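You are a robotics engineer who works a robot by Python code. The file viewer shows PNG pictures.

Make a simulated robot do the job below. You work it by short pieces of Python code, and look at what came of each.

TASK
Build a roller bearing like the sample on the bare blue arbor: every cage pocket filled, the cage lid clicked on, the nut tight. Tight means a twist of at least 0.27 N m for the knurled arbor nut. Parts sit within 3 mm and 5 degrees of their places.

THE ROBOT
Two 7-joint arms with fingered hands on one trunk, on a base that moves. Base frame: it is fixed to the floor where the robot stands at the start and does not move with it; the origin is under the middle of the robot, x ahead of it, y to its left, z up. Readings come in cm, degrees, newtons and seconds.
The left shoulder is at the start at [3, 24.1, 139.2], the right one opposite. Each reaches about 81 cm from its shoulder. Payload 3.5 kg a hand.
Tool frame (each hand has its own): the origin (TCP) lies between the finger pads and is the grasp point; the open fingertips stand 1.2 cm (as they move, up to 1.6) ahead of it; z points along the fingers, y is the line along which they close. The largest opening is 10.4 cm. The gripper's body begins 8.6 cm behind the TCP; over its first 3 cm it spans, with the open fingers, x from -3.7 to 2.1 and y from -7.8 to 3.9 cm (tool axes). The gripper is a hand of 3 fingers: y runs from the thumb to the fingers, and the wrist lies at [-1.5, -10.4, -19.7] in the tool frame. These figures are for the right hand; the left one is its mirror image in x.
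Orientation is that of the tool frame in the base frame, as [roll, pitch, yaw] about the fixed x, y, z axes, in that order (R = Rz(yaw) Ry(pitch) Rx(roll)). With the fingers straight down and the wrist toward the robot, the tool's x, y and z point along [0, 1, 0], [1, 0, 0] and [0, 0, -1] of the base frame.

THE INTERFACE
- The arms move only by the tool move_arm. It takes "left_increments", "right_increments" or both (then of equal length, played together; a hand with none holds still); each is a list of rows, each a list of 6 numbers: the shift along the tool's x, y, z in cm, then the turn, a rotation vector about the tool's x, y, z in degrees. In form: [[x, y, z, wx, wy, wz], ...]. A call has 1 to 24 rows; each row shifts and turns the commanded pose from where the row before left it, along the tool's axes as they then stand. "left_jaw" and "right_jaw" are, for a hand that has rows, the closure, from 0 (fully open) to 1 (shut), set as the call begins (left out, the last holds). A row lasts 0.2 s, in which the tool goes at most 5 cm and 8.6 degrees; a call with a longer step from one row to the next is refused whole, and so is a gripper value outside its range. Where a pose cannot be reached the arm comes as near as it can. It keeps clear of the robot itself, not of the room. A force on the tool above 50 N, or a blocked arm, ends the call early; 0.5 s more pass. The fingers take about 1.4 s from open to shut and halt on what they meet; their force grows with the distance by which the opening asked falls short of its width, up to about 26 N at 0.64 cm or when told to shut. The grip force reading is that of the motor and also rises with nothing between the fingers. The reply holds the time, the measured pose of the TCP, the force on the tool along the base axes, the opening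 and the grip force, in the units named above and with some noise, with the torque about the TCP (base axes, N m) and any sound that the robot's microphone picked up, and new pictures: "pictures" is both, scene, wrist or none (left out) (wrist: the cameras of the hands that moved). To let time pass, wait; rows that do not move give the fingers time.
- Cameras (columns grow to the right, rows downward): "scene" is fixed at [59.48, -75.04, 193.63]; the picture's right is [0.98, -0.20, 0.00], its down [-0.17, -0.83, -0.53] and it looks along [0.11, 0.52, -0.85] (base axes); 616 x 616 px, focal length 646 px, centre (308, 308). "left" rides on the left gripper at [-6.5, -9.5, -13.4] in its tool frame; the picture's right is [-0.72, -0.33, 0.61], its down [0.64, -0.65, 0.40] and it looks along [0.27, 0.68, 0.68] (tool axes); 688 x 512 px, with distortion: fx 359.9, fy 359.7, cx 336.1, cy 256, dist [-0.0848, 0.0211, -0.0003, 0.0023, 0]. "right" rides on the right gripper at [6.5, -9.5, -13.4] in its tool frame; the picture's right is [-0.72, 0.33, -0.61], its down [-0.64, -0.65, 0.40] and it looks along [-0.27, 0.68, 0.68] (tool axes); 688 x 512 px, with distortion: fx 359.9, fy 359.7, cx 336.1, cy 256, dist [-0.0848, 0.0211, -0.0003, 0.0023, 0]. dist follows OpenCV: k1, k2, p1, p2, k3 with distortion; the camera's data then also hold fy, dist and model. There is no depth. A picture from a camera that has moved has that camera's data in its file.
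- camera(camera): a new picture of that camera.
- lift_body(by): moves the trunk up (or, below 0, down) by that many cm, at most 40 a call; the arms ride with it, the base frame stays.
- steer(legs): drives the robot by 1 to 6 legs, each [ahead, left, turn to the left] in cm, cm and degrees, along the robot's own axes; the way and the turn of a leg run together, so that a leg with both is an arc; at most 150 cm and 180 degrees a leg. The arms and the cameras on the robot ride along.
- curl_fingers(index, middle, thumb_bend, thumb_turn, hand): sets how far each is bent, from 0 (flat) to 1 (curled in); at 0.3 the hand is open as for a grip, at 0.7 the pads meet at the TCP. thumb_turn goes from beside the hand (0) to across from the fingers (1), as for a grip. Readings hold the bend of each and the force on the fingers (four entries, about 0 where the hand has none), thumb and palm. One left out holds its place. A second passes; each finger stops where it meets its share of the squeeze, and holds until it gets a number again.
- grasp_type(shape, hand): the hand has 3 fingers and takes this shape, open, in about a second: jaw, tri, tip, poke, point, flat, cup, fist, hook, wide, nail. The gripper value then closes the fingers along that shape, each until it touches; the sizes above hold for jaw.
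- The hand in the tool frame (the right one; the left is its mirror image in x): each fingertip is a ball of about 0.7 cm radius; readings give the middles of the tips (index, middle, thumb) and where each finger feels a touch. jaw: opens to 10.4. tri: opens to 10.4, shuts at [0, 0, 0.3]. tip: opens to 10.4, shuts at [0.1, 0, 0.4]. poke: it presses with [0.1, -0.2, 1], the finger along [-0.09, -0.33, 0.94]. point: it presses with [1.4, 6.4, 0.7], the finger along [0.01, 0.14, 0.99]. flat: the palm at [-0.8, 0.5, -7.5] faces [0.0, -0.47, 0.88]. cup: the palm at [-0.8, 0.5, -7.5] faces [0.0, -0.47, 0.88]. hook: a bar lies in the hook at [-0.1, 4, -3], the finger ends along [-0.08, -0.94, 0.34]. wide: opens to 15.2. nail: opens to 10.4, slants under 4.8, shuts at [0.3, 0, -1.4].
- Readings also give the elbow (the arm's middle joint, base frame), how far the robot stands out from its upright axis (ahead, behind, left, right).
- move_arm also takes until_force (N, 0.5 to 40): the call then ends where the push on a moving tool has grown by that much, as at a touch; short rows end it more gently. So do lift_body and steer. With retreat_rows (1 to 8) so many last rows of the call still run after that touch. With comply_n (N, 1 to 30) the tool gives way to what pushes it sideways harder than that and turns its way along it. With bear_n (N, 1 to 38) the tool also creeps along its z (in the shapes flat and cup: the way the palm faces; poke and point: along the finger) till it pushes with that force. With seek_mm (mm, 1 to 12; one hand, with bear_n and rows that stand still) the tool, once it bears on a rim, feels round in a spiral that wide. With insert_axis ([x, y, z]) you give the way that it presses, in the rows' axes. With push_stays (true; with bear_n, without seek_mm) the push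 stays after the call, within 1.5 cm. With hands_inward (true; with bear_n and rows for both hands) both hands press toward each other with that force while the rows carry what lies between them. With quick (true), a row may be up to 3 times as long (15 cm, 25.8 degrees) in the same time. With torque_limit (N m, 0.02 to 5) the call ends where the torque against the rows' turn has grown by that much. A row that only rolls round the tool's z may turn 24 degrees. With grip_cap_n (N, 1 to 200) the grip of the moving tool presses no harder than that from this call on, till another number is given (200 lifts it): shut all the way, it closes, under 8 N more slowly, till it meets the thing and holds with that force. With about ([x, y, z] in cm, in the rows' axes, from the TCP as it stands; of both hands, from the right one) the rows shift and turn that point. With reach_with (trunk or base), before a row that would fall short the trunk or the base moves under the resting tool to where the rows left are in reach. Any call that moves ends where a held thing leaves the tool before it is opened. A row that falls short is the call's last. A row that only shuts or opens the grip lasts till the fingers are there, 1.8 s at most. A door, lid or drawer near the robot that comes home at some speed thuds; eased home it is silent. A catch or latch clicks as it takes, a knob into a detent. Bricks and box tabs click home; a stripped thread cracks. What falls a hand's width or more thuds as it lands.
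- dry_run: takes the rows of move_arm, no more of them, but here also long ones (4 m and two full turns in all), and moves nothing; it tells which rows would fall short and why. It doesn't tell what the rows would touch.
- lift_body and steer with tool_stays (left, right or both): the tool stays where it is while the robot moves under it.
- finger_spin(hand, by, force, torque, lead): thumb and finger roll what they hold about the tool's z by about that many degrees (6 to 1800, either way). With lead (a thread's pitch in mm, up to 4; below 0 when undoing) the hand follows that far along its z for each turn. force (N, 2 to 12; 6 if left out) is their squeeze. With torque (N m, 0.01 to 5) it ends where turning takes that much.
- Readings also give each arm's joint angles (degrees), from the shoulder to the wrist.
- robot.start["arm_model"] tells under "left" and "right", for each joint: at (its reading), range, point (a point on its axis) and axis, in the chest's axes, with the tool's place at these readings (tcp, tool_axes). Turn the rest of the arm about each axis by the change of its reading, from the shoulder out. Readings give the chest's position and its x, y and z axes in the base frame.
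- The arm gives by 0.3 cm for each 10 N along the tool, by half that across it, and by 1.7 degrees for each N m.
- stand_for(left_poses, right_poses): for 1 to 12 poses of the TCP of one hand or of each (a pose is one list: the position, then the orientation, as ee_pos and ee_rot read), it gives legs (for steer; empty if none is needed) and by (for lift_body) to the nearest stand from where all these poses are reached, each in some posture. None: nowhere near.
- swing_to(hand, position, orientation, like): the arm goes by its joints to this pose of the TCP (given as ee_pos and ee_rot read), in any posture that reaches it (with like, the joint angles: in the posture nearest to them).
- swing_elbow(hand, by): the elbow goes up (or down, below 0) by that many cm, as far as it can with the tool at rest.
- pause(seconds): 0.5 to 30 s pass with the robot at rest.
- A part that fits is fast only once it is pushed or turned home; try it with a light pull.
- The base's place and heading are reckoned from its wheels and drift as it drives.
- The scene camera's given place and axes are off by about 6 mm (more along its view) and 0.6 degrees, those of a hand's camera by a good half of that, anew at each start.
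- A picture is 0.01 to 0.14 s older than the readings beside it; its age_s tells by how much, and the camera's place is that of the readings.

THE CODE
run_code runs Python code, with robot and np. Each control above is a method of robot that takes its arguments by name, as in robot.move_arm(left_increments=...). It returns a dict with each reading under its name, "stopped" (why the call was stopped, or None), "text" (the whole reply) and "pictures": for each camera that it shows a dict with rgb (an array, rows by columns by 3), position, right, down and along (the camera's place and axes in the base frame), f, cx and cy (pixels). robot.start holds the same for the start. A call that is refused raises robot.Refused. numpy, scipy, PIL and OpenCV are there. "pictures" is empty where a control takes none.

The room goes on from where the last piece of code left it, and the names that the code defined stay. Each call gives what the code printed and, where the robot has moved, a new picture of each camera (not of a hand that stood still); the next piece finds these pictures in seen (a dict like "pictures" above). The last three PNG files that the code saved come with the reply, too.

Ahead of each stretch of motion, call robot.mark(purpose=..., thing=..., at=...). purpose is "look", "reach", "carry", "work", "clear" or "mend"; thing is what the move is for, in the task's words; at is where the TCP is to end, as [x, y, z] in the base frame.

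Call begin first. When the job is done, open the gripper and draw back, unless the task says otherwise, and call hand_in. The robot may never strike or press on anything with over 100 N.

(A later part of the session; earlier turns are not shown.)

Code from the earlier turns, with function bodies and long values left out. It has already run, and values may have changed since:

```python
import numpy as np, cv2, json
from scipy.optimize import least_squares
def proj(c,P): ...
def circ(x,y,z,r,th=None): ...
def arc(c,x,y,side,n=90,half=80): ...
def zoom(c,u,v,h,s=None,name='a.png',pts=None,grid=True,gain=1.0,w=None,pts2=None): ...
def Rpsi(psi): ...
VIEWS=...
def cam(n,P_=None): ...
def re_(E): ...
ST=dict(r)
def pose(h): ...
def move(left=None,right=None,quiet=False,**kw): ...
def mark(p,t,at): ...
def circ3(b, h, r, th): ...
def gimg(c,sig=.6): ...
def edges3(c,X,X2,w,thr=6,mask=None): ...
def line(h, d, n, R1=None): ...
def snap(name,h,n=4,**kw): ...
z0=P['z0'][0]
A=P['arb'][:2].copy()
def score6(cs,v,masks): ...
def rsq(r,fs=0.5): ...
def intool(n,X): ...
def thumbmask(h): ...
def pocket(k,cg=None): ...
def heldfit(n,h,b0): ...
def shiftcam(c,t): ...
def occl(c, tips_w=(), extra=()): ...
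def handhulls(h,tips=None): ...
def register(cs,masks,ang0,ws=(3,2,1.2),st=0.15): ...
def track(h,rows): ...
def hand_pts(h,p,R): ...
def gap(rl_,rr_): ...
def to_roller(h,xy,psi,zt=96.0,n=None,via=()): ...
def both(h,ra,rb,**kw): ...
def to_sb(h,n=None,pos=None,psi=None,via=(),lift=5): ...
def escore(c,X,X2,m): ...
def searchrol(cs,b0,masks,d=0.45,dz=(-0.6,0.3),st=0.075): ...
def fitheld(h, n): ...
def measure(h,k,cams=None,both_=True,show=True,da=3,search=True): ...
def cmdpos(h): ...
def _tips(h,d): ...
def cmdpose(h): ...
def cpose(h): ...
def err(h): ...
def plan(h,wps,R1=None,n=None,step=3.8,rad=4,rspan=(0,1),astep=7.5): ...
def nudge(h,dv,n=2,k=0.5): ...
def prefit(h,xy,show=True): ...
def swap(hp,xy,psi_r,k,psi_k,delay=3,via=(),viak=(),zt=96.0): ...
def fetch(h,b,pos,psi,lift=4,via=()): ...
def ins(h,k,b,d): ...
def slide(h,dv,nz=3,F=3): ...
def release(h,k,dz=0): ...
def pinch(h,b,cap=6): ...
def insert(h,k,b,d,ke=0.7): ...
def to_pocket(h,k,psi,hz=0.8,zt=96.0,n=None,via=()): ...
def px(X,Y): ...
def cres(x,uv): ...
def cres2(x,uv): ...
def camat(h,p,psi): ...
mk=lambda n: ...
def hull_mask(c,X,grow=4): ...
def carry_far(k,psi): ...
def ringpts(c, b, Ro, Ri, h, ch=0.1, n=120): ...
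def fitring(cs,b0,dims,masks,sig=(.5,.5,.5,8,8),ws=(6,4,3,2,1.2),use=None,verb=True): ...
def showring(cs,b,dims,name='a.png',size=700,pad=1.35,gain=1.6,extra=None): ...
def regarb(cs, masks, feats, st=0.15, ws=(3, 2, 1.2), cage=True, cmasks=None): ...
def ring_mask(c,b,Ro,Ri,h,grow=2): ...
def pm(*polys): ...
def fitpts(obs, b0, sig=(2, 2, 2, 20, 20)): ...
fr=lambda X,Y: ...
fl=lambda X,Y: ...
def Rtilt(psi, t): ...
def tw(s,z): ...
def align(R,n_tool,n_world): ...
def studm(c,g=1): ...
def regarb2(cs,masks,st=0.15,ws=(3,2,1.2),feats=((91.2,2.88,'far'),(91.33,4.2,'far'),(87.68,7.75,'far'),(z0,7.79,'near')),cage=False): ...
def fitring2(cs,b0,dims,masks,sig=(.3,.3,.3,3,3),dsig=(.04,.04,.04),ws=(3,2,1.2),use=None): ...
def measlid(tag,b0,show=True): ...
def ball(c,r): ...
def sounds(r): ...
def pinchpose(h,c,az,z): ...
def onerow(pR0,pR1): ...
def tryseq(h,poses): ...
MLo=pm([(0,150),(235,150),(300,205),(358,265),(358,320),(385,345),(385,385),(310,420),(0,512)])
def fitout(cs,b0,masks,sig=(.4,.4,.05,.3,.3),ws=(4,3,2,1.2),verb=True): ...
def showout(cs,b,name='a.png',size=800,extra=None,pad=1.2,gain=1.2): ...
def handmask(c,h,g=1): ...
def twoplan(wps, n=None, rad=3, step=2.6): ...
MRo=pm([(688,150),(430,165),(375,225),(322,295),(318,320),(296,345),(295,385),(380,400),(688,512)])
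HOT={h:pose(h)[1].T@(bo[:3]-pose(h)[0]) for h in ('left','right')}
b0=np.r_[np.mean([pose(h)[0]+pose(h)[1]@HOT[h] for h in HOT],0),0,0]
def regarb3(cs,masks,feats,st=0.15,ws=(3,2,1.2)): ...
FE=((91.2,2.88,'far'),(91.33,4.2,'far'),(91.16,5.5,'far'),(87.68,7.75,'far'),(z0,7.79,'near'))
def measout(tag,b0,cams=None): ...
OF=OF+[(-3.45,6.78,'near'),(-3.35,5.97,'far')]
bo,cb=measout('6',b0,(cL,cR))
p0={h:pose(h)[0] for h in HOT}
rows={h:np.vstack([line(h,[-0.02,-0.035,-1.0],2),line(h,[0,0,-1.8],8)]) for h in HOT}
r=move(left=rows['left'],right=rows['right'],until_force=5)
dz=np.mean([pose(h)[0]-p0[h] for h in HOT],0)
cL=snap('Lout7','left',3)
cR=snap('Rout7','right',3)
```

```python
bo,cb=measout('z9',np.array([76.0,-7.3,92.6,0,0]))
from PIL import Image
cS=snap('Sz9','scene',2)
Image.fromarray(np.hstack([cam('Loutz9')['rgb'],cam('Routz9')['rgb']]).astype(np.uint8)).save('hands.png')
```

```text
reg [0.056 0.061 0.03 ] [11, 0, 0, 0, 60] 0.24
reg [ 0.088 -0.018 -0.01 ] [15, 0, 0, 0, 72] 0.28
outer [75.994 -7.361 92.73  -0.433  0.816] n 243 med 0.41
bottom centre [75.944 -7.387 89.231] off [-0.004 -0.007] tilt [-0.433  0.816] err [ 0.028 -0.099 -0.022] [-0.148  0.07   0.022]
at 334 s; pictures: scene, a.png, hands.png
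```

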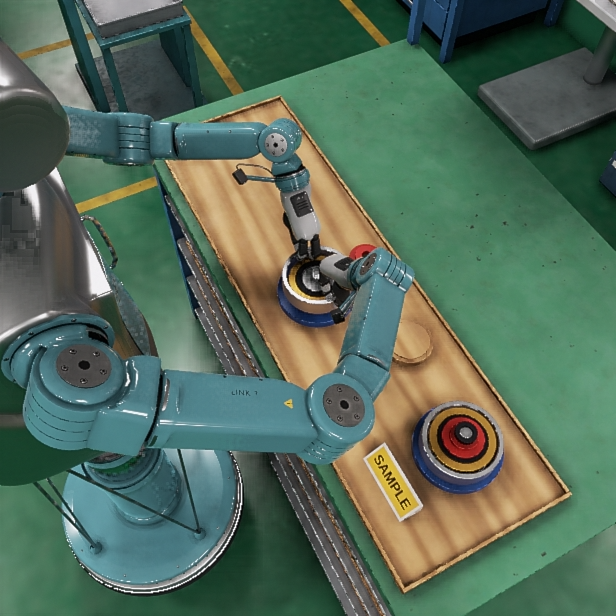

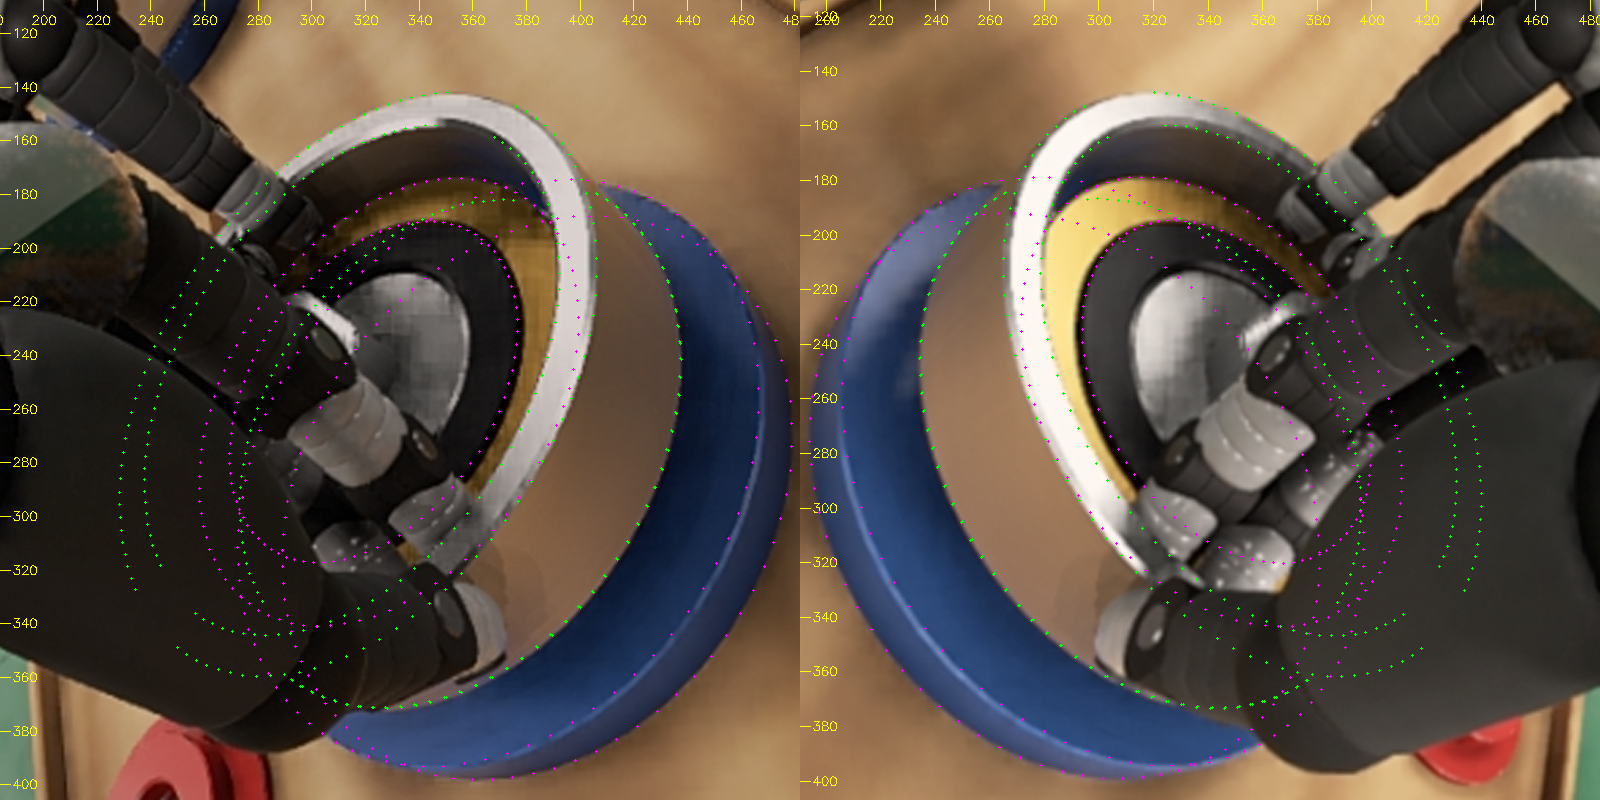

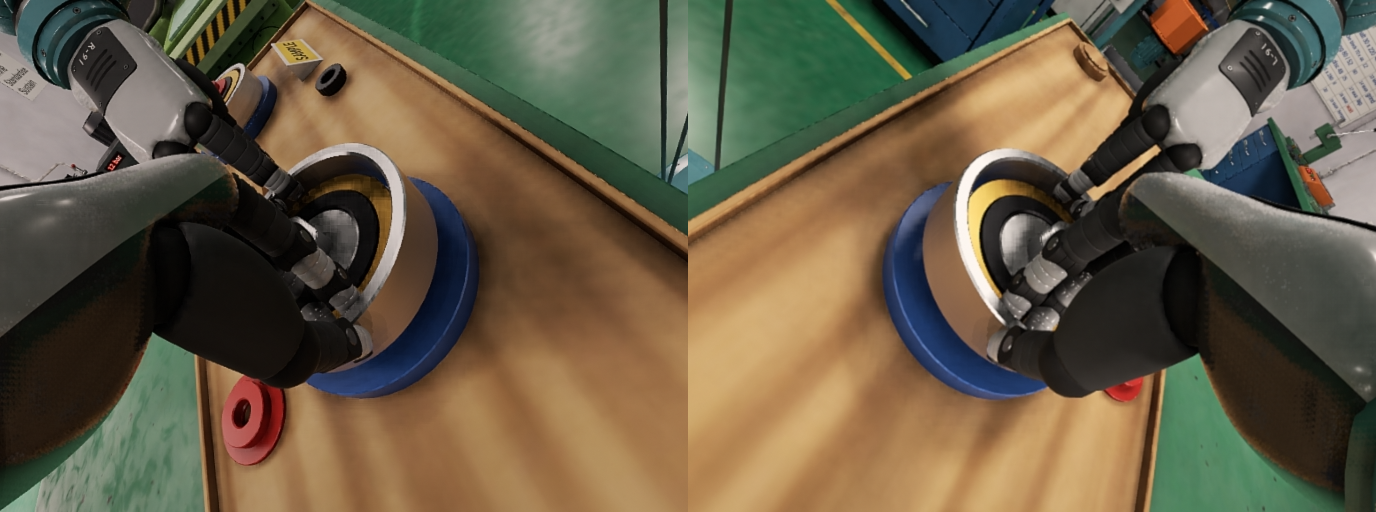

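```python
mark('carry','outer ring',[77.9,-13.3,92.3])
r=move(left=line('left',[0,0,-0.27],2),right=line('right',[0,0,-0.1],2),until_force=5)
mark('clear','outer ring',[77.9,-13.3,92.3])
r=move(left=np.zeros((2,6)),right=np.zeros((2,6)),left_jaw=0.85,right_jaw=0.83)
bo,cb=measout('z10',np.array([75.97,-7.37,91.3,0,0]))
```

```text
t 335.2 stopped: stopped in row 2 (left hand): the force on the tool changed by as much as was asked; the commanded pose now lies on the row's line, as far along as the tool got
  left [73.79 -1.72 92.54] rot [179.7, 0.1, 17.8] F [1.6, -2.7, -3.2] T [-0.08, 0.0, 0.11] w 0.05 gf 20.4 ff [17.2, 6.3, 0.0, 0.1, 18.2, 0.0]
     tips [[-0.59, 0.57, 0.47], [1.11, 0.74, 0.39], [-0.01, -1.11, 0.33]] q [45.9, 18.3, -44.7, 78.1, 70.1, -76.7, -53.9] el [44.7, 16.31, 109.42]
  right [ 77.93 -13.36  92.4 ] rot [179.9, 0.0, -160.5] F [-1.9, 2.6, -4.2] T [0.0, 0.02, -0.02] w 0.44 gf 20.1 ff [13.2, 6.6, 0.0, 0.0, 16.9, 0.0]
     tips [[0.68, 0.82, 0.35], [-1.11, 0.95, 0.46], [0.15, -0.85, 0.22]] q [66.7, 27.0, -80.5, 74.5, 98.4, -56.5, -56.5] el [68.87, -46.38, 117.59]
  > left_touch: [[-0.7, 0.28, 0.45], [1.27, 0.29, 0.41], [-0.01, -0.7, 0.23]]
  > right_touch: [[0.71, 0.43, 0.37], [-1.22, 0.46, 0.41], [0.15, -0.42, 0.33]]
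  > left joints allow a turn about the tool's z of: [60.0, -140.0]
  > right joints allow a turn about the tool's z of: [210.0, -50.0]
  > stopped in row 2 (left hand): the force on the tool changed by as much as was asked; the commanded pose now lies on the row's line, as far along as the tool got
t 336.7 stopped: None
  left [73.71 -1.65 92.49] rot [179.9, 0.1, 17.7] F [0.6, 0.2, -0.3] T [-0.01, 0.01, 0.03] w 1.49 gf 0.0 ff [0.0, 0.0, 0.0, 0.1, 0.1, 0.0]
     tips [[-0.63, 1.62, 0.38], [1.09, 1.52, 0.49], [0.03, -1.53, 0.29]] q [46.0, 18.4, -44.7, 78.0, 70.1, -76.8, -54.0] el [44.7, 16.31, 109.42]
  right [ 77.97 -13.58  92.47] rot [179.9, 0.0, -160.5] F [1.1, -0.7, 0.1] T [0.0, -0.02, -0.01] w 1.8 gf 0.0 ff [0.5, 0.0, 0.0, 0.0, 0.0, 0.0]
     tips [[0.62, 1.65, 0.38], [-1.09, 1.67, 0.33], [0.0, -1.7, 0.34]] q [66.6, 27.1, -80.5, 74.5, 98.4, -56.5, -56.6] el [68.9, -46.62, 117.5]
  > left_mean force: [0.58, -0.56, 0.0]
  > right_mean force: [-0.65, 0.67, -0.8]
  > right_touch: [[1.03, 1.58, 1.19], -, -]
  > left joints allow a turn about the tool's z of: [60.0, -140.0]
  > right joints allow a turn about the tool's z of: [210.0, -50.0]
reg [ 0.075  0.015 -0.01 ] [0, 0, 0, 0, 60] 0.26
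reg [ 0.124  0.124 -0.049] [0, 0, 0, 0, 72] 0.26
outer [75.889 -7.422 91.123 -0.215  0.535] n 231 med 0.36
bottom centre [75.857 -7.435 87.623] off [-0.092 -0.055] tilt [-0.215  0.535] err [ 0.015 -0.077  0.029] [-0.13  -0.123  0.078]
at 337 s; pictures: scene, right, left, a.png
```

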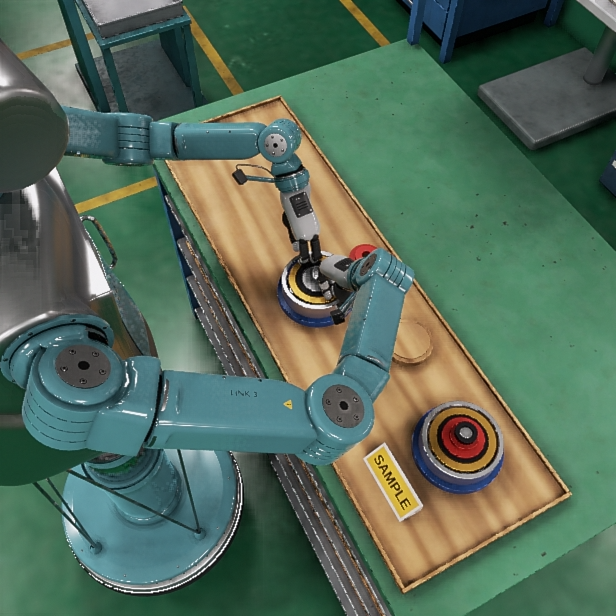

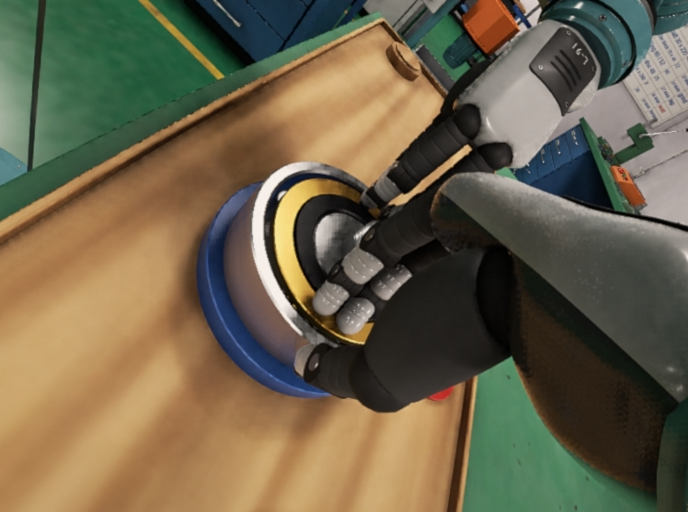

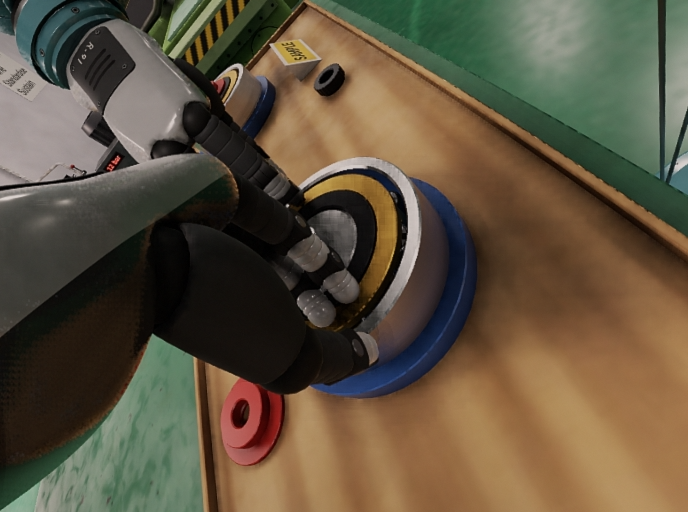

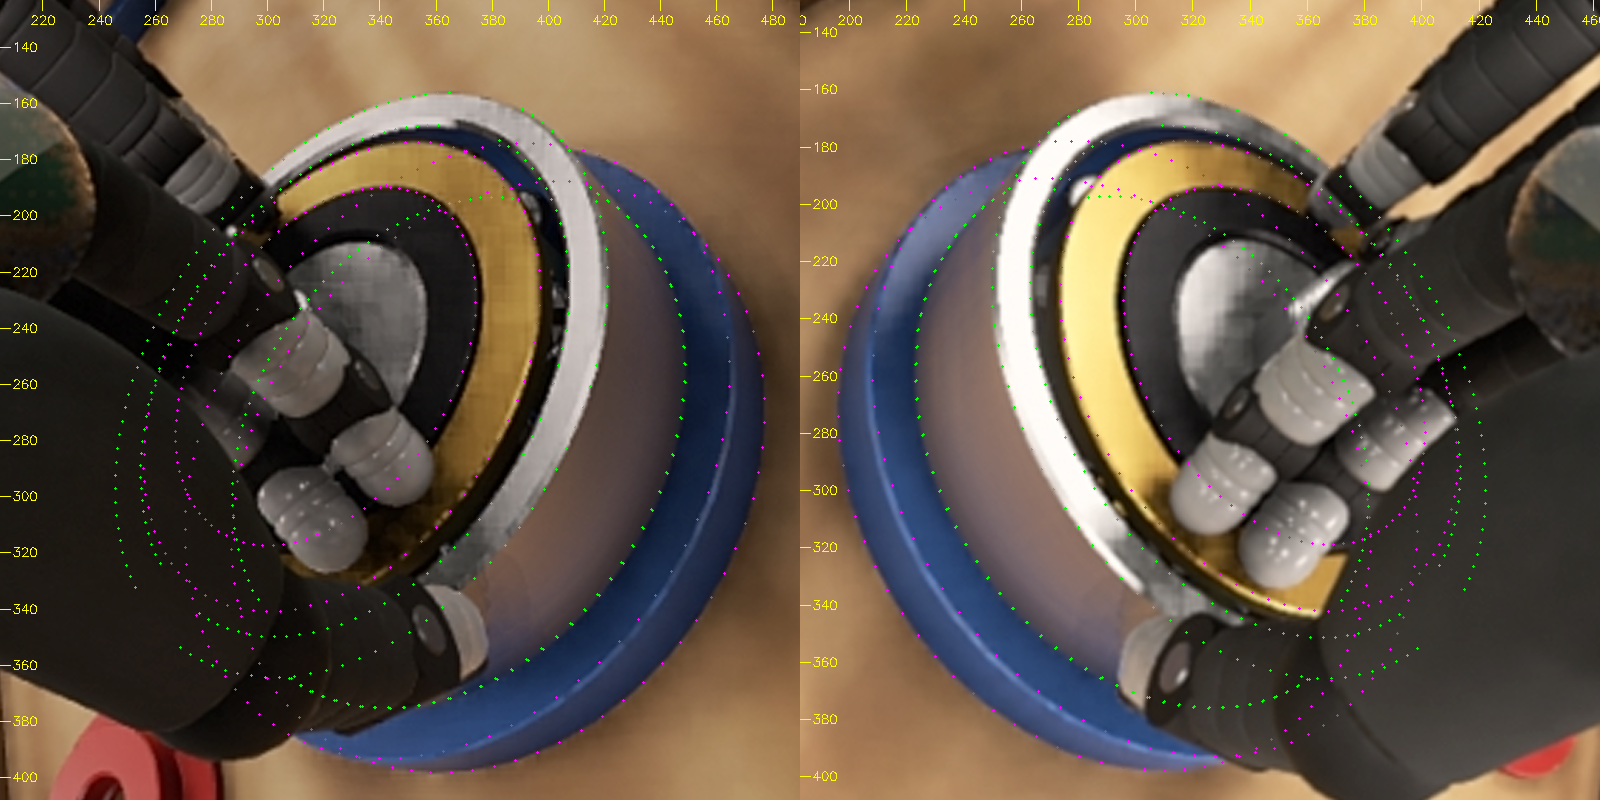

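```python
def bestviews(X,n=10,names=None):
    out=[]
    for k in (names or VIEWS):
        if VIEWS[k]['t']=='scene': continue
        c=cam(k);d=np.array(X)-c['position'];zc=d@np.array(c['along'])
        if zc<5: continue
        uv=proj(c,np.array([X]))[0]
        if 25<uv[0]<660 and 25<uv[1]<490 and zc/np.linalg.norm(d)>0.6: out.append((round(np.linalg.norm(d),1),k,uv.round()))
    out.sort(key=lambda t:t[0]);return out
RC=np.array([87.79,-0.64,z0+0.6])
bv=bestviews(RC);print([(d,k) for d,k,uv in bv[:60]])
ims=[]
for d,k,uv in bv[:60:2][:24]:
    im=zoom(cam(k),uv[0],uv[1],360*5/d,s=250/(2*360*5/d),name=None,grid=False)[:250,:250].copy();cv2.putText(im,k,(3,14),0,.5,(255,255,0),1);ims.append(im)
Image.fromarray(np.vstack([np.hstack(ims[i:i+6]) for i in range(0,24,6)])).save('b.png')
for psi in (-45,-30,-15,0,15):
    print('L',psi,tryseq('left',[(np.array([80,-1,99.]),Rpsi(psi)),(np.array([87.8,-0.6,92.]),Rpsi(psi)),(np.array([87.8,-0.6,86.9]),Rpsi(psi)),(np.array([87.8,-0.6,97.]),Rpsi(psi)),(np.array([*A,97.]),Rpsi(psi)),(np.array([*A,92.3]),Rpsi(psi))]))
for psi in (20,35,50,65,80):
    print('R',psi,tryseq('right',[(np.array([80,-13,99.]),Rpsi(psi)),(np.array([87.8,-0.6,97.]),Rpsi(psi)),(np.array([87.8,-0.6,86.9]),Rpsi(psi)),(np.array([87.8,-0.6,97.]),Rpsi(psi)),(np.array([*A,97.]),Rpsi(psi)),(np.array([*A,92.3]),Rpsi(psi))]))
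```

```text
[(np.float64(26.3), 'L10'), (np.float64(26.4), 'L11'), (np.float64(26.7), 'L43'), (np.float64(26.7), 'L44'), (np.float64(27.4), 'L42'), (np.float64(27.6), 'L32'), (np.float64(28.4), 'L18'), (np.float64(28.4), 'Lrel2'), (np.float64(28.5), 'L9'), (np.float64(28.5), 'L16'), (np.float64(28.5), 'L17'), (np.float64(28.5), 'L20'), (np.float64(28.6), 'L14'), (np.float64(28.6), 'R57'), (np.float64(28.7), 'R46'), (np.float64(28.8), 'L54'), (np.float64(28.9), 'L53'), (np.float64(29.0), 'L19'), (np.float64(29.0), 'L52'), (np.float64(29.5), 'L28'), (np.float64(29.5), 'R45'), (np.float64(29.5), 'L50'), (np.float64(29.6), 'L21'), (np.float64(29.8), 'L8'), (np.float64(30.0), 'L27'), (np.float64(30.1), 'Lout7'), (np.float64(30.1), 'Loutz9'), (np.float64(30.1), 'Loutz10'), (np.float64(30.4), 'L61'), (np.float64(30.5), 'L15'), (np.float64(30.5), 'Lblk7'), (np.float64(30.5), 'Rlid1'), (np.float64(30.6), 'Lblk8'), (np.float64(30.6), 'Rlid2'), (np.float64(30.7), 'R64'), (np.float64(30.8), 'L12'), (np.float64(30.8), 'L13'), (np.float64(30.9), 'Rlid9'), (np.float64(31.1), 'L60'), (np.float64(31.2), 'L22'), (np.float64(31.2), 'L30'), (np.float64(31.2), 'L31'), (np.float64(31.2), 'Lblk6'), (np.float64(31.4), 'Rlid12'), (np.float64(31.4), 'Rlid20'), (np.float64(31.5), 'Rlid13'), (np.float64(31.5), 'Rlid19'), (np.float64(31.6), 'L7'), (np.float64(31.7), 'Rlid18'), (np.float64(31.8), 'L26'), (np.float64(32.0), 'R71'), (np.float64(32.0), 'Lout6'), (np.float64(32.1), 'Rlid14'), (np.float64(32.1), 'Rlid15'), (np.float64(32.2), 'L23'), (np.float64(32.2), 'Rlid17'), (np.float64(32.3), 'Rlid16'), (np.float64(32.3), 'Rout1'), (np.float64(32.3), 'Rout3'), (np.float64(32.4), 'L24')]
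L -45 left hand would fall short: row 3 (row 3: the arm is stretched; short by 3.1 cm and 0.0 degrees; another posture of the arm reaches the last pose; with reach_with the robot looks for a place from which the rows are in reach)
L -30 every row is in reach
L -15 every row is in reach
L 0 every row is in reach
L 15 every row is in reach
R 20 every row is in reach
R 35 every row is in reach
R 50 every row is in reach
R 65 right hand would fall short: row 3 (row 3: the arm is stretched; short by 1.9 cm and 0.0 degrees; another posture of the arm reaches the last pose; with reach_with the robot looks for a place from which the rows are in reach)
R 80 right hand would fall short: row 3, 4 (row 3: the arm is stretched; short by 7.3 cm and 0.0 degrees; another posture of the arm reaches the last pose; with reach_with the robot looks for a place from which the rows are in reach)
at 337 s; pictures: scene, b.png
```

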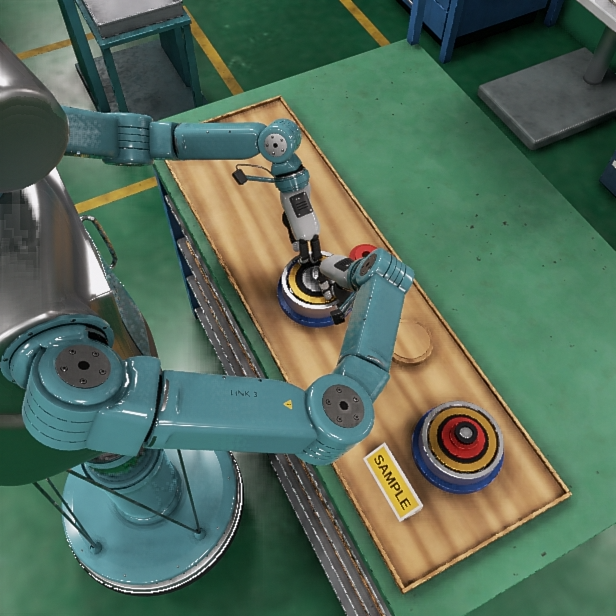

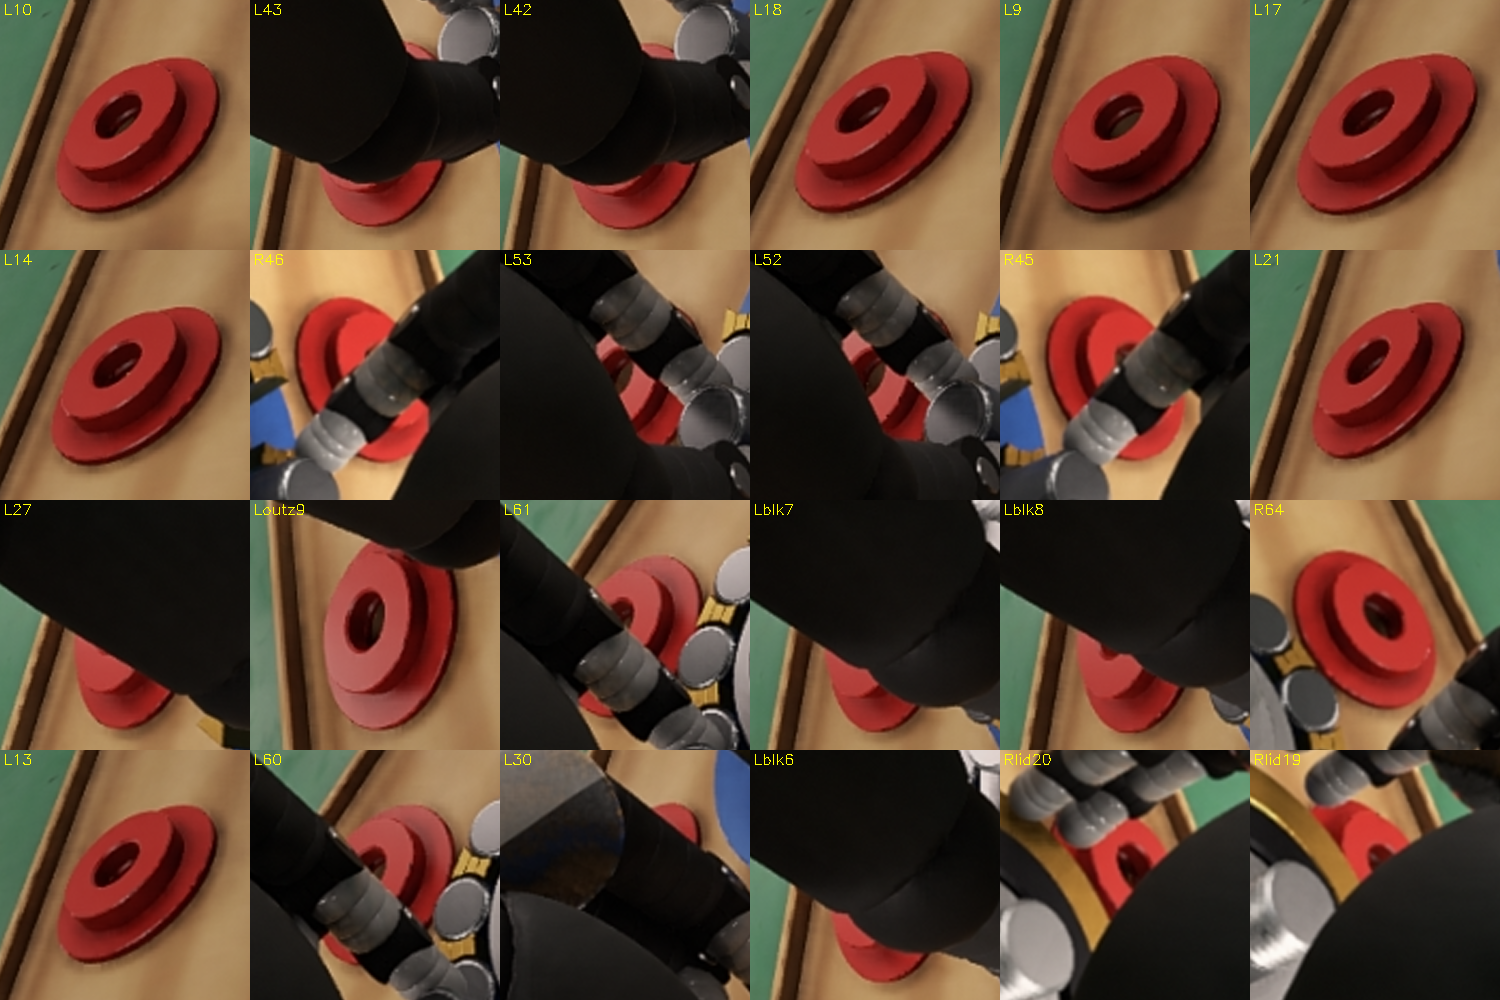

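```python
def fitlathe(cs,v0,sg,curves,masks=None,ws=(3,2,1.2),thr=6,pert=0.08):
    # v: x,y,zref,tx,ty,+dims ; curves: list of (fn(v)->(h,r),side); each camera gets a small shift of its own
    v0=np.array(v0,float);sg=np.array(sg,float);nv=len(v0);u=np.r_[v0,np.zeros(3*len(cs))];S=np.r_[sg,np.full(3*len(cs),pert)];u0=u.copy()
    for c in cs: gimg(c)
    for w in ws:
        E=[]
        for i,c in enumerate(cs):
            cc=shiftcam(c,u[nv+3*i:nv+3*i+3])
            for fn,sd in curves:
                th=arc(cc,u[0],u[1],sd,n=70);h,r_=fn(u)
                ok,q,n=edges3(cc,circ3(u,h,r_,th),circ3(u,h,r_,th+1e-3),w,thr=thr,mask=None if masks is None else masks[i])
                if ok.sum()>2: E.append((i,fn,th[ok],q[ok],n[ok]))
        def F(u):
            return np.r_[rsq(np.concatenate([np.sum((proj(shiftcam(cs[i],u[nv+3*i:nv+3*i+3]),circ3(u,*fn(u),th))-q)*n,1) for i,fn,th,q,n in E])),(u-u0)/S]
        f=least_squares(F,u,x_scale=S,max_nfev=25);u=f.x
    print('fit',np.round(u[:nv],2),'n',len(f.fun)-len(u),'med',np.median(np.abs(f.fun[:-len(u)])).round(2))
    return u[:nv],[shiftcam(c,u[nv+3*i:nv+3*i+3]) for i,c in enumerate(cs)]
def showlathe(cs,v,curves,name='a.png',size=400,pad=1.3,gain=1.3,cols=4,extra=None):
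    ims=[]
    for c in cs:
        Q=np.vstack([proj(c,circ3(v,*fn(v),arc(c,v[0],v[1],sd,n=50))) for fn,sd in curves]);m=(Q.max(0)+Q.min(0))/2;h=(Q.max(0)-Q.min(0)).max()/2*pad
        ims.append(zoom(c,m[0],m[1],h,s=size/(2*h),name=None,pts=Q,gain=gain,pts2=None if extra is None else proj(c,extra))[:size,:size])
    cols=min(cols,len(ims))
    while len(ims)%cols: ims.append(np.zeros_like(ims[0]))
    Image.fromarray(np.vstack([np.hstack(ims[i:i+cols]) for i in range(0,len(ims),cols)])).save(name)
# red cap: zref = underside; dims Rf,tf,Rb,H,Ri
REDC=[(lambda v:(0,v[5]),'near'),(lambda v:(v[8],v[7]),'all'),(lambda v:(v[6],v[7]),'near'),(lambda v:(v[8],v[9]),'all'),(lambda v:(v[6],v[5]),'all')]
names=['L10','L18','L9','L14','L21','Loutz10','R64','L13']
vr,csr=fitlathe([cam(n) for n in names],[87.79,-0.64,z0,0,0,3.52,0.3,2.35,1.16,1.02],[.5,.5,.03,.1,.1,.2,.15,.2,.3,.1],REDC)
showlathe(csr,vr,REDC)
```

```text
fit [87.76 -0.63 85.81 -0.09 -0.13  3.5   0.32  2.36  1.19  1.01] n 2033 med 0.33
at 337 s; pictures: a.png
```

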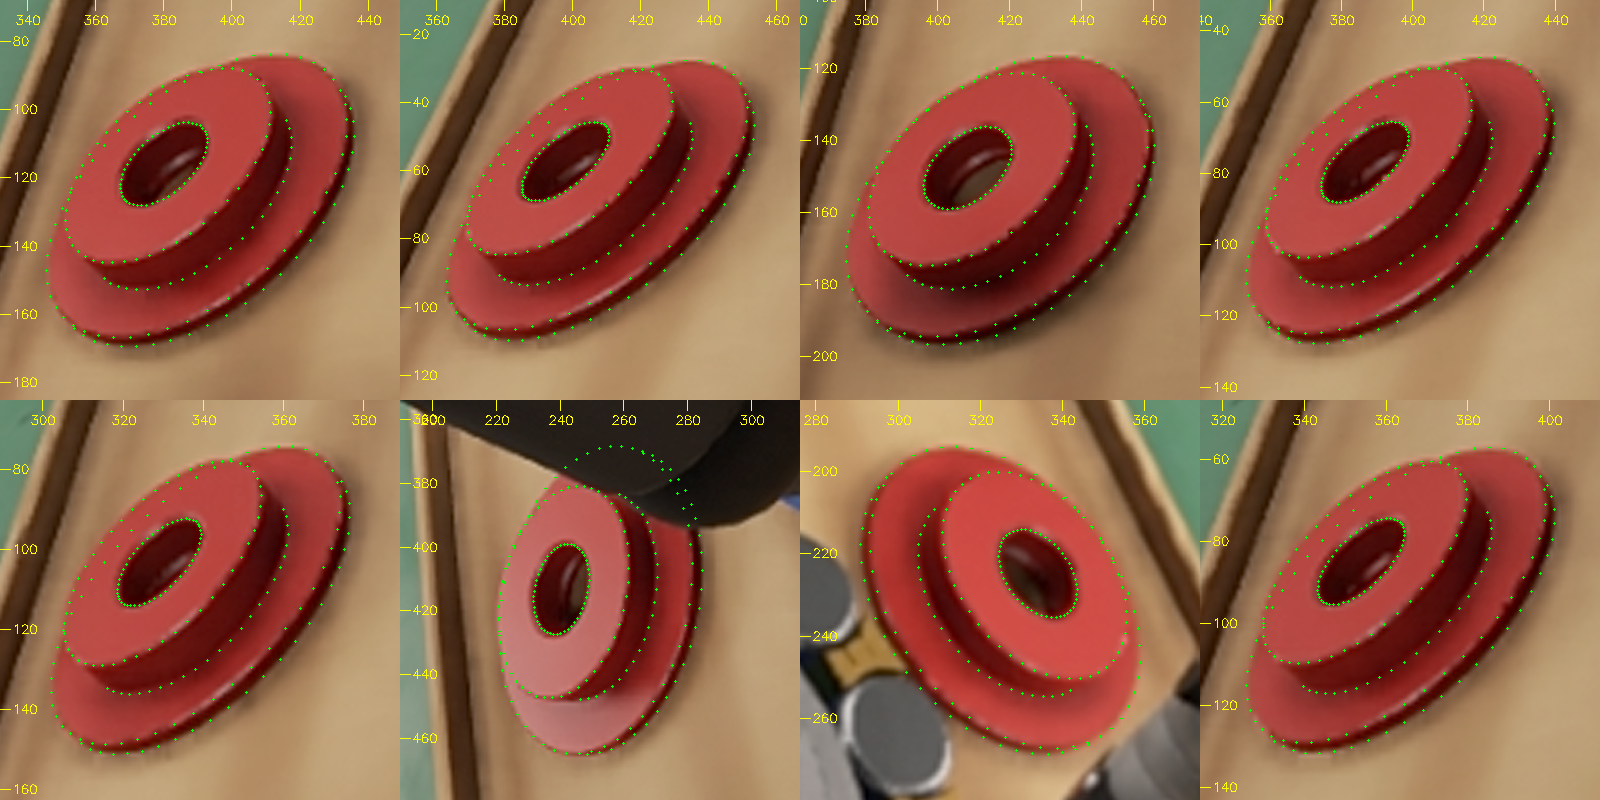

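```python
NC=np.array([76.02,-34.15,z0+0.7])
bv=bestviews(NC);print([(float(d),k) for d,k,uv in bv[:40]])
ims=[]
for d,k,uv in bv[:18]:
    im=zoom(cam(k),uv[0],uv[1],360*3/d,s=260/(2*360*3/d),name=None,grid=False,gain=1.6)[:260,:260].copy();cv2.putText(im,k,(3,14),0,.5,(255,255,0),1);ims.append(im)
Image.fromarray(np.vstack([np.hstack(ims[i:i+6]) for i in range(0,18,6)])).save('b.png')
bv=bestviews(np.r_[A,93.0]);print([(float(d),k) for d,k,uv in bv[:60]])
ims=[]
for d,k,uv in bv[:96:4]:
    im=zoom(cam(k),uv[0],uv[1],360*2.2/d,s=260/(2*360*2.2/d),name=None,grid=False,gain=1.2)[:260,:260].copy();cv2.putText(im,k,(3,14),0,.5,(255,255,0),1);ims.append(im)
Image.fromarray(np.vstack([np.hstack(ims[i:i+6]) for i in range(0,24,6)])).save('c.png')
```

```text
[(18.8, 'R58'), (18.8, 'R59'), (29.5, 'Lchk2'), (30.2, 'Lchk'), (31.1, 'R72'), (31.1, 'Rchk'), (31.3, 'R74'), (34.9, 'L67'), (35.5, 'L6'), (45.1, 'Lout7'), (45.1, 'Loutz9'), (45.1, 'Loutz10'), (46.4, 'Lout6'), (63.4, 'R0'), (63.6, 'Lout4'), (63.6, 'Lout5')]
Traceback (most recent call last):
  File "code203", line 7, in <module>
    Image.fromarray(np.vstack([np.hstack(ims[i:i+6]) for i in range(0,18,6)])).save('b.png')
                    ~~~~~~~~~^^^^^^^^^^^^^^^^^^^^^^^^^^^^^^^^^^^^^^^^^^^^^^^^
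ValueError: all the input array dimensions except for the concatenation axis must match exactly, but along dimension 1, the array at index 0 has size 1560 and the array at index 2 has size 1040
at 337 s; pictures: none, as the robot has not moved
```

```python
ims=[]
for d,k,uv in bv[:12]:
    im=zoom(cam(k),uv[0],uv[1],360*3/d,s=260/(2*360*3/d),name=None,grid=False,gain=1.6)[:260,:260].copy();cv2.putText(im,k,(3,14),0,.5,(255,255,0),1);ims.append(im)
Image.fromarray(np.vstack([np.hstack(ims[i:i+6]) for i in range(0,12,6)])).save('b.png')
bv=bestviews(np.r_[A,93.0]);print([(float(d),k) for d,k,uv in bv[:60]])
ims=[]
for d,k,uv in bv[:96:4]:
    im=zoom(cam(k),uv[0],uv[1],360*2.2/d,s=260/(2*360*2.2/d),name=None,grid=False,gain=1.2)[:260,:260].copy();cv2.putText(im,k,(3,14),0,.5,(255,255,0),1);ims.append(im)
Image.fromarray(np.vstack([np.hstack(ims[i:i+6]) for i in range(0,24,6)])).save('c.png')
```

```text
[(14.8, 'L43'), (14.8, 'L44'), (15.0, 'R46'), (15.3, 'L28'), (15.3, 'Lrel2'), (15.4, 'L8'), (15.5, 'R57'), (15.6, 'L42'), (15.7, 'L54'), (15.8, 'L27'), (15.8, 'L32'), (15.9, 'L53'), (16.0, 'R45'), (16.0, 'L52'), (16.4, 'L61'), (16.4, 'Lblk7'), (16.5, 'R64'), (16.5, 'Lblk8'), (16.6, 'L50'), (16.7, 'Rlid19'), (16.8, 'Rlid20'), (16.9, 'Rlid18'), (17.1, 'L60'), (17.1, 'Lblk6'), (17.5, 'Rlid17'), (17.6, 'R71'), (17.6, 'Rlid16'), (17.7, 'L7'), (18.0, 'L26'), (18.6, 'Lchk2'), (19.0, 'L6'), (19.4, 'Lchk'), (19.4, 'Rblk5'), (19.7, 'Rout3'), (19.8, 'L67'), (19.8, 'Rout1'), (20.1, 'R79'), (20.4, 'R6a'), (20.6, 'R82'), (20.7, 'Lout7'), (20.7, 'Loutz9'), (20.8, 'Loutz10'), (21.1, 'Rout7'), (21.1, 'Routz9'), (21.3, 'Routz10'), (22.0, 'R47'), (22.2, 'L30'), (22.2, 'L31'), (22.6, 'Lout6'), (22.8, 'Rout6'), (23.5, 'L47'), (24.9, 'L29'), (27.0, 'L71'), (27.4, 'R30'), (27.4, 'R31'), (27.7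, 'L64'), (28.3, 'R54'), (28.3, 'R53'), (28.3, 'R60'), (28.3, 'R61')]
at 337 s; pictures: b.png, c.png
```

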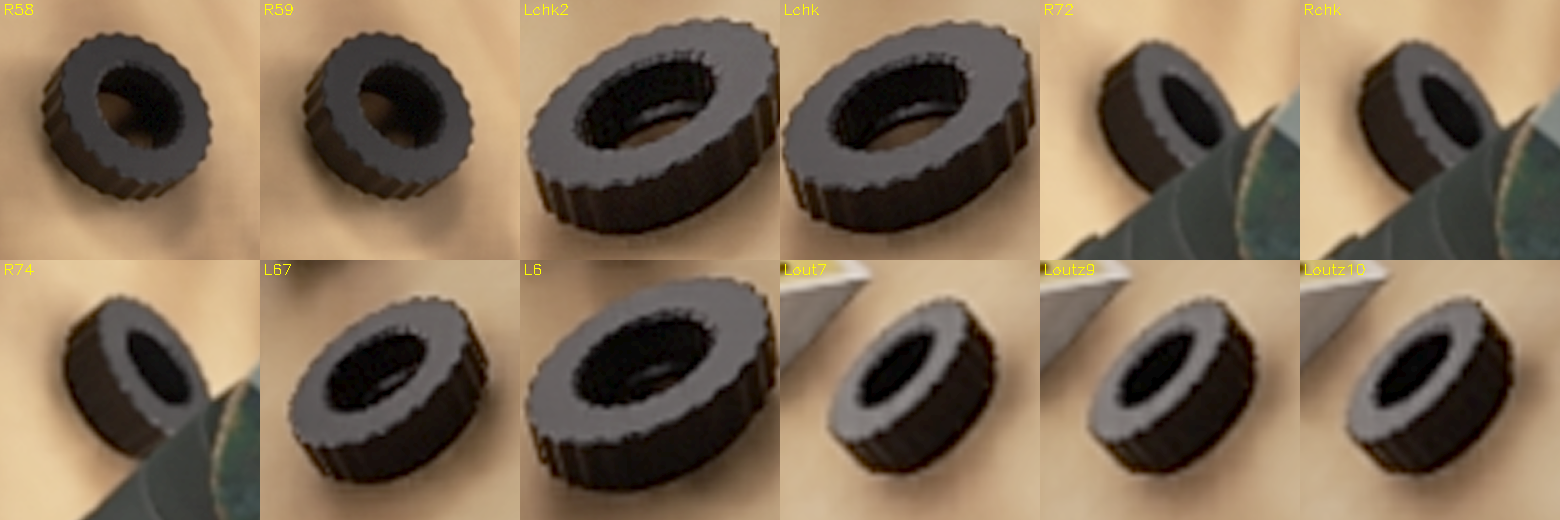

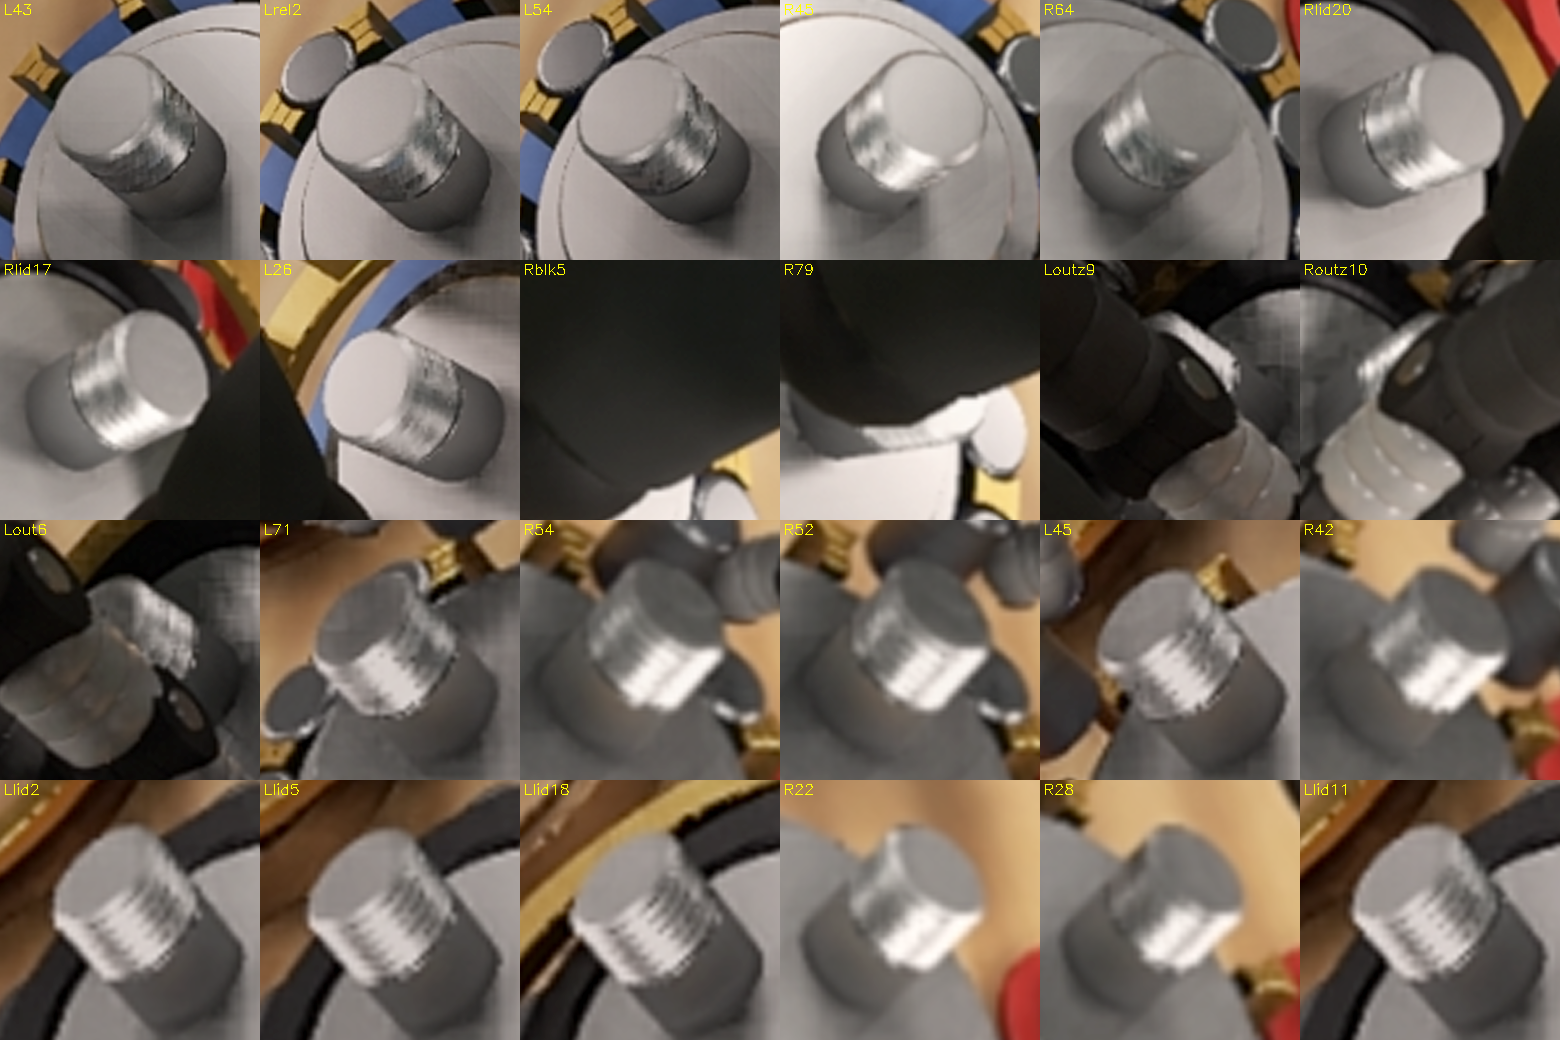

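```python
# nut: zref = underside; dims Ro,H,Ri
NUTC=[(lambda v:(0,v[5]),'near'),(lambda v:(v[6],v[5]),'all'),(lambda v:(v[6],v[7]),'all')]
names=['R58','Lchk2','Lchk','L67','L6','Loutz10']
vn,csn=fitlathe([cam(n) for n in names],[76.02,-34.15,z0,0,0,1.8,1.4,1.0],[.5,.5,.03,.1,.1,.2,.3,.15],NUTC,ws=(4,2.5,1.5),thr=4,pert=0.12)
showlathe(csn,vn,NUTC,cols=3,size=450,gain=1.8)
# unwrap stud
def unwrap(c,r_=0.92,zr=(91.2,94.1),s=120,half=70):
    a=np.arctan2(c['position'][1]-A[1],c['position'][0]-A[0])
    th,zz=np.meshgrid(a+np.radians(np.arange(-half,half,0.6)),np.arange(zr[1],zr[0],-1/s))
    X=np.stack([A[0]+r_*np.cos(th).ravel(),A[1]+r_*np.sin(th).ravel(),zz.ravel()],1)
    uv=proj(c,X).astype(np.float32).reshape(th.shape+(2,));im=np.ascontiguousarray(cv2.remap(c['rgb'],uv[...,0],uv[...,1],cv2.INTER_CUBIC))
    for z in np.arange(91.5,94.1,0.5): y=int((zr[1]-z)*s);cv2.line(im,(0,y),(8,y),(255,255,0),1);cv2.putText(im,'%.1f'%z,(10,y+4),0,.4,(255,255,0),1)
    return im
Image.fromarray(np.vstack([np.hstack([unwrap(cam(n)) for n in ns]) for ns in (['L26','Rlid17','Rlid20','L43','L45','L71'],['Llid2','Llid5','Llid18','Llid11','L47','L29'])])).save('b.png')
```

```text
fit [ 76.07 -34.09  85.83  -0.02   0.02   1.85   1.19   1.09] n 996 med 0.37
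at 337 s; pictures: a.png, b.png
```

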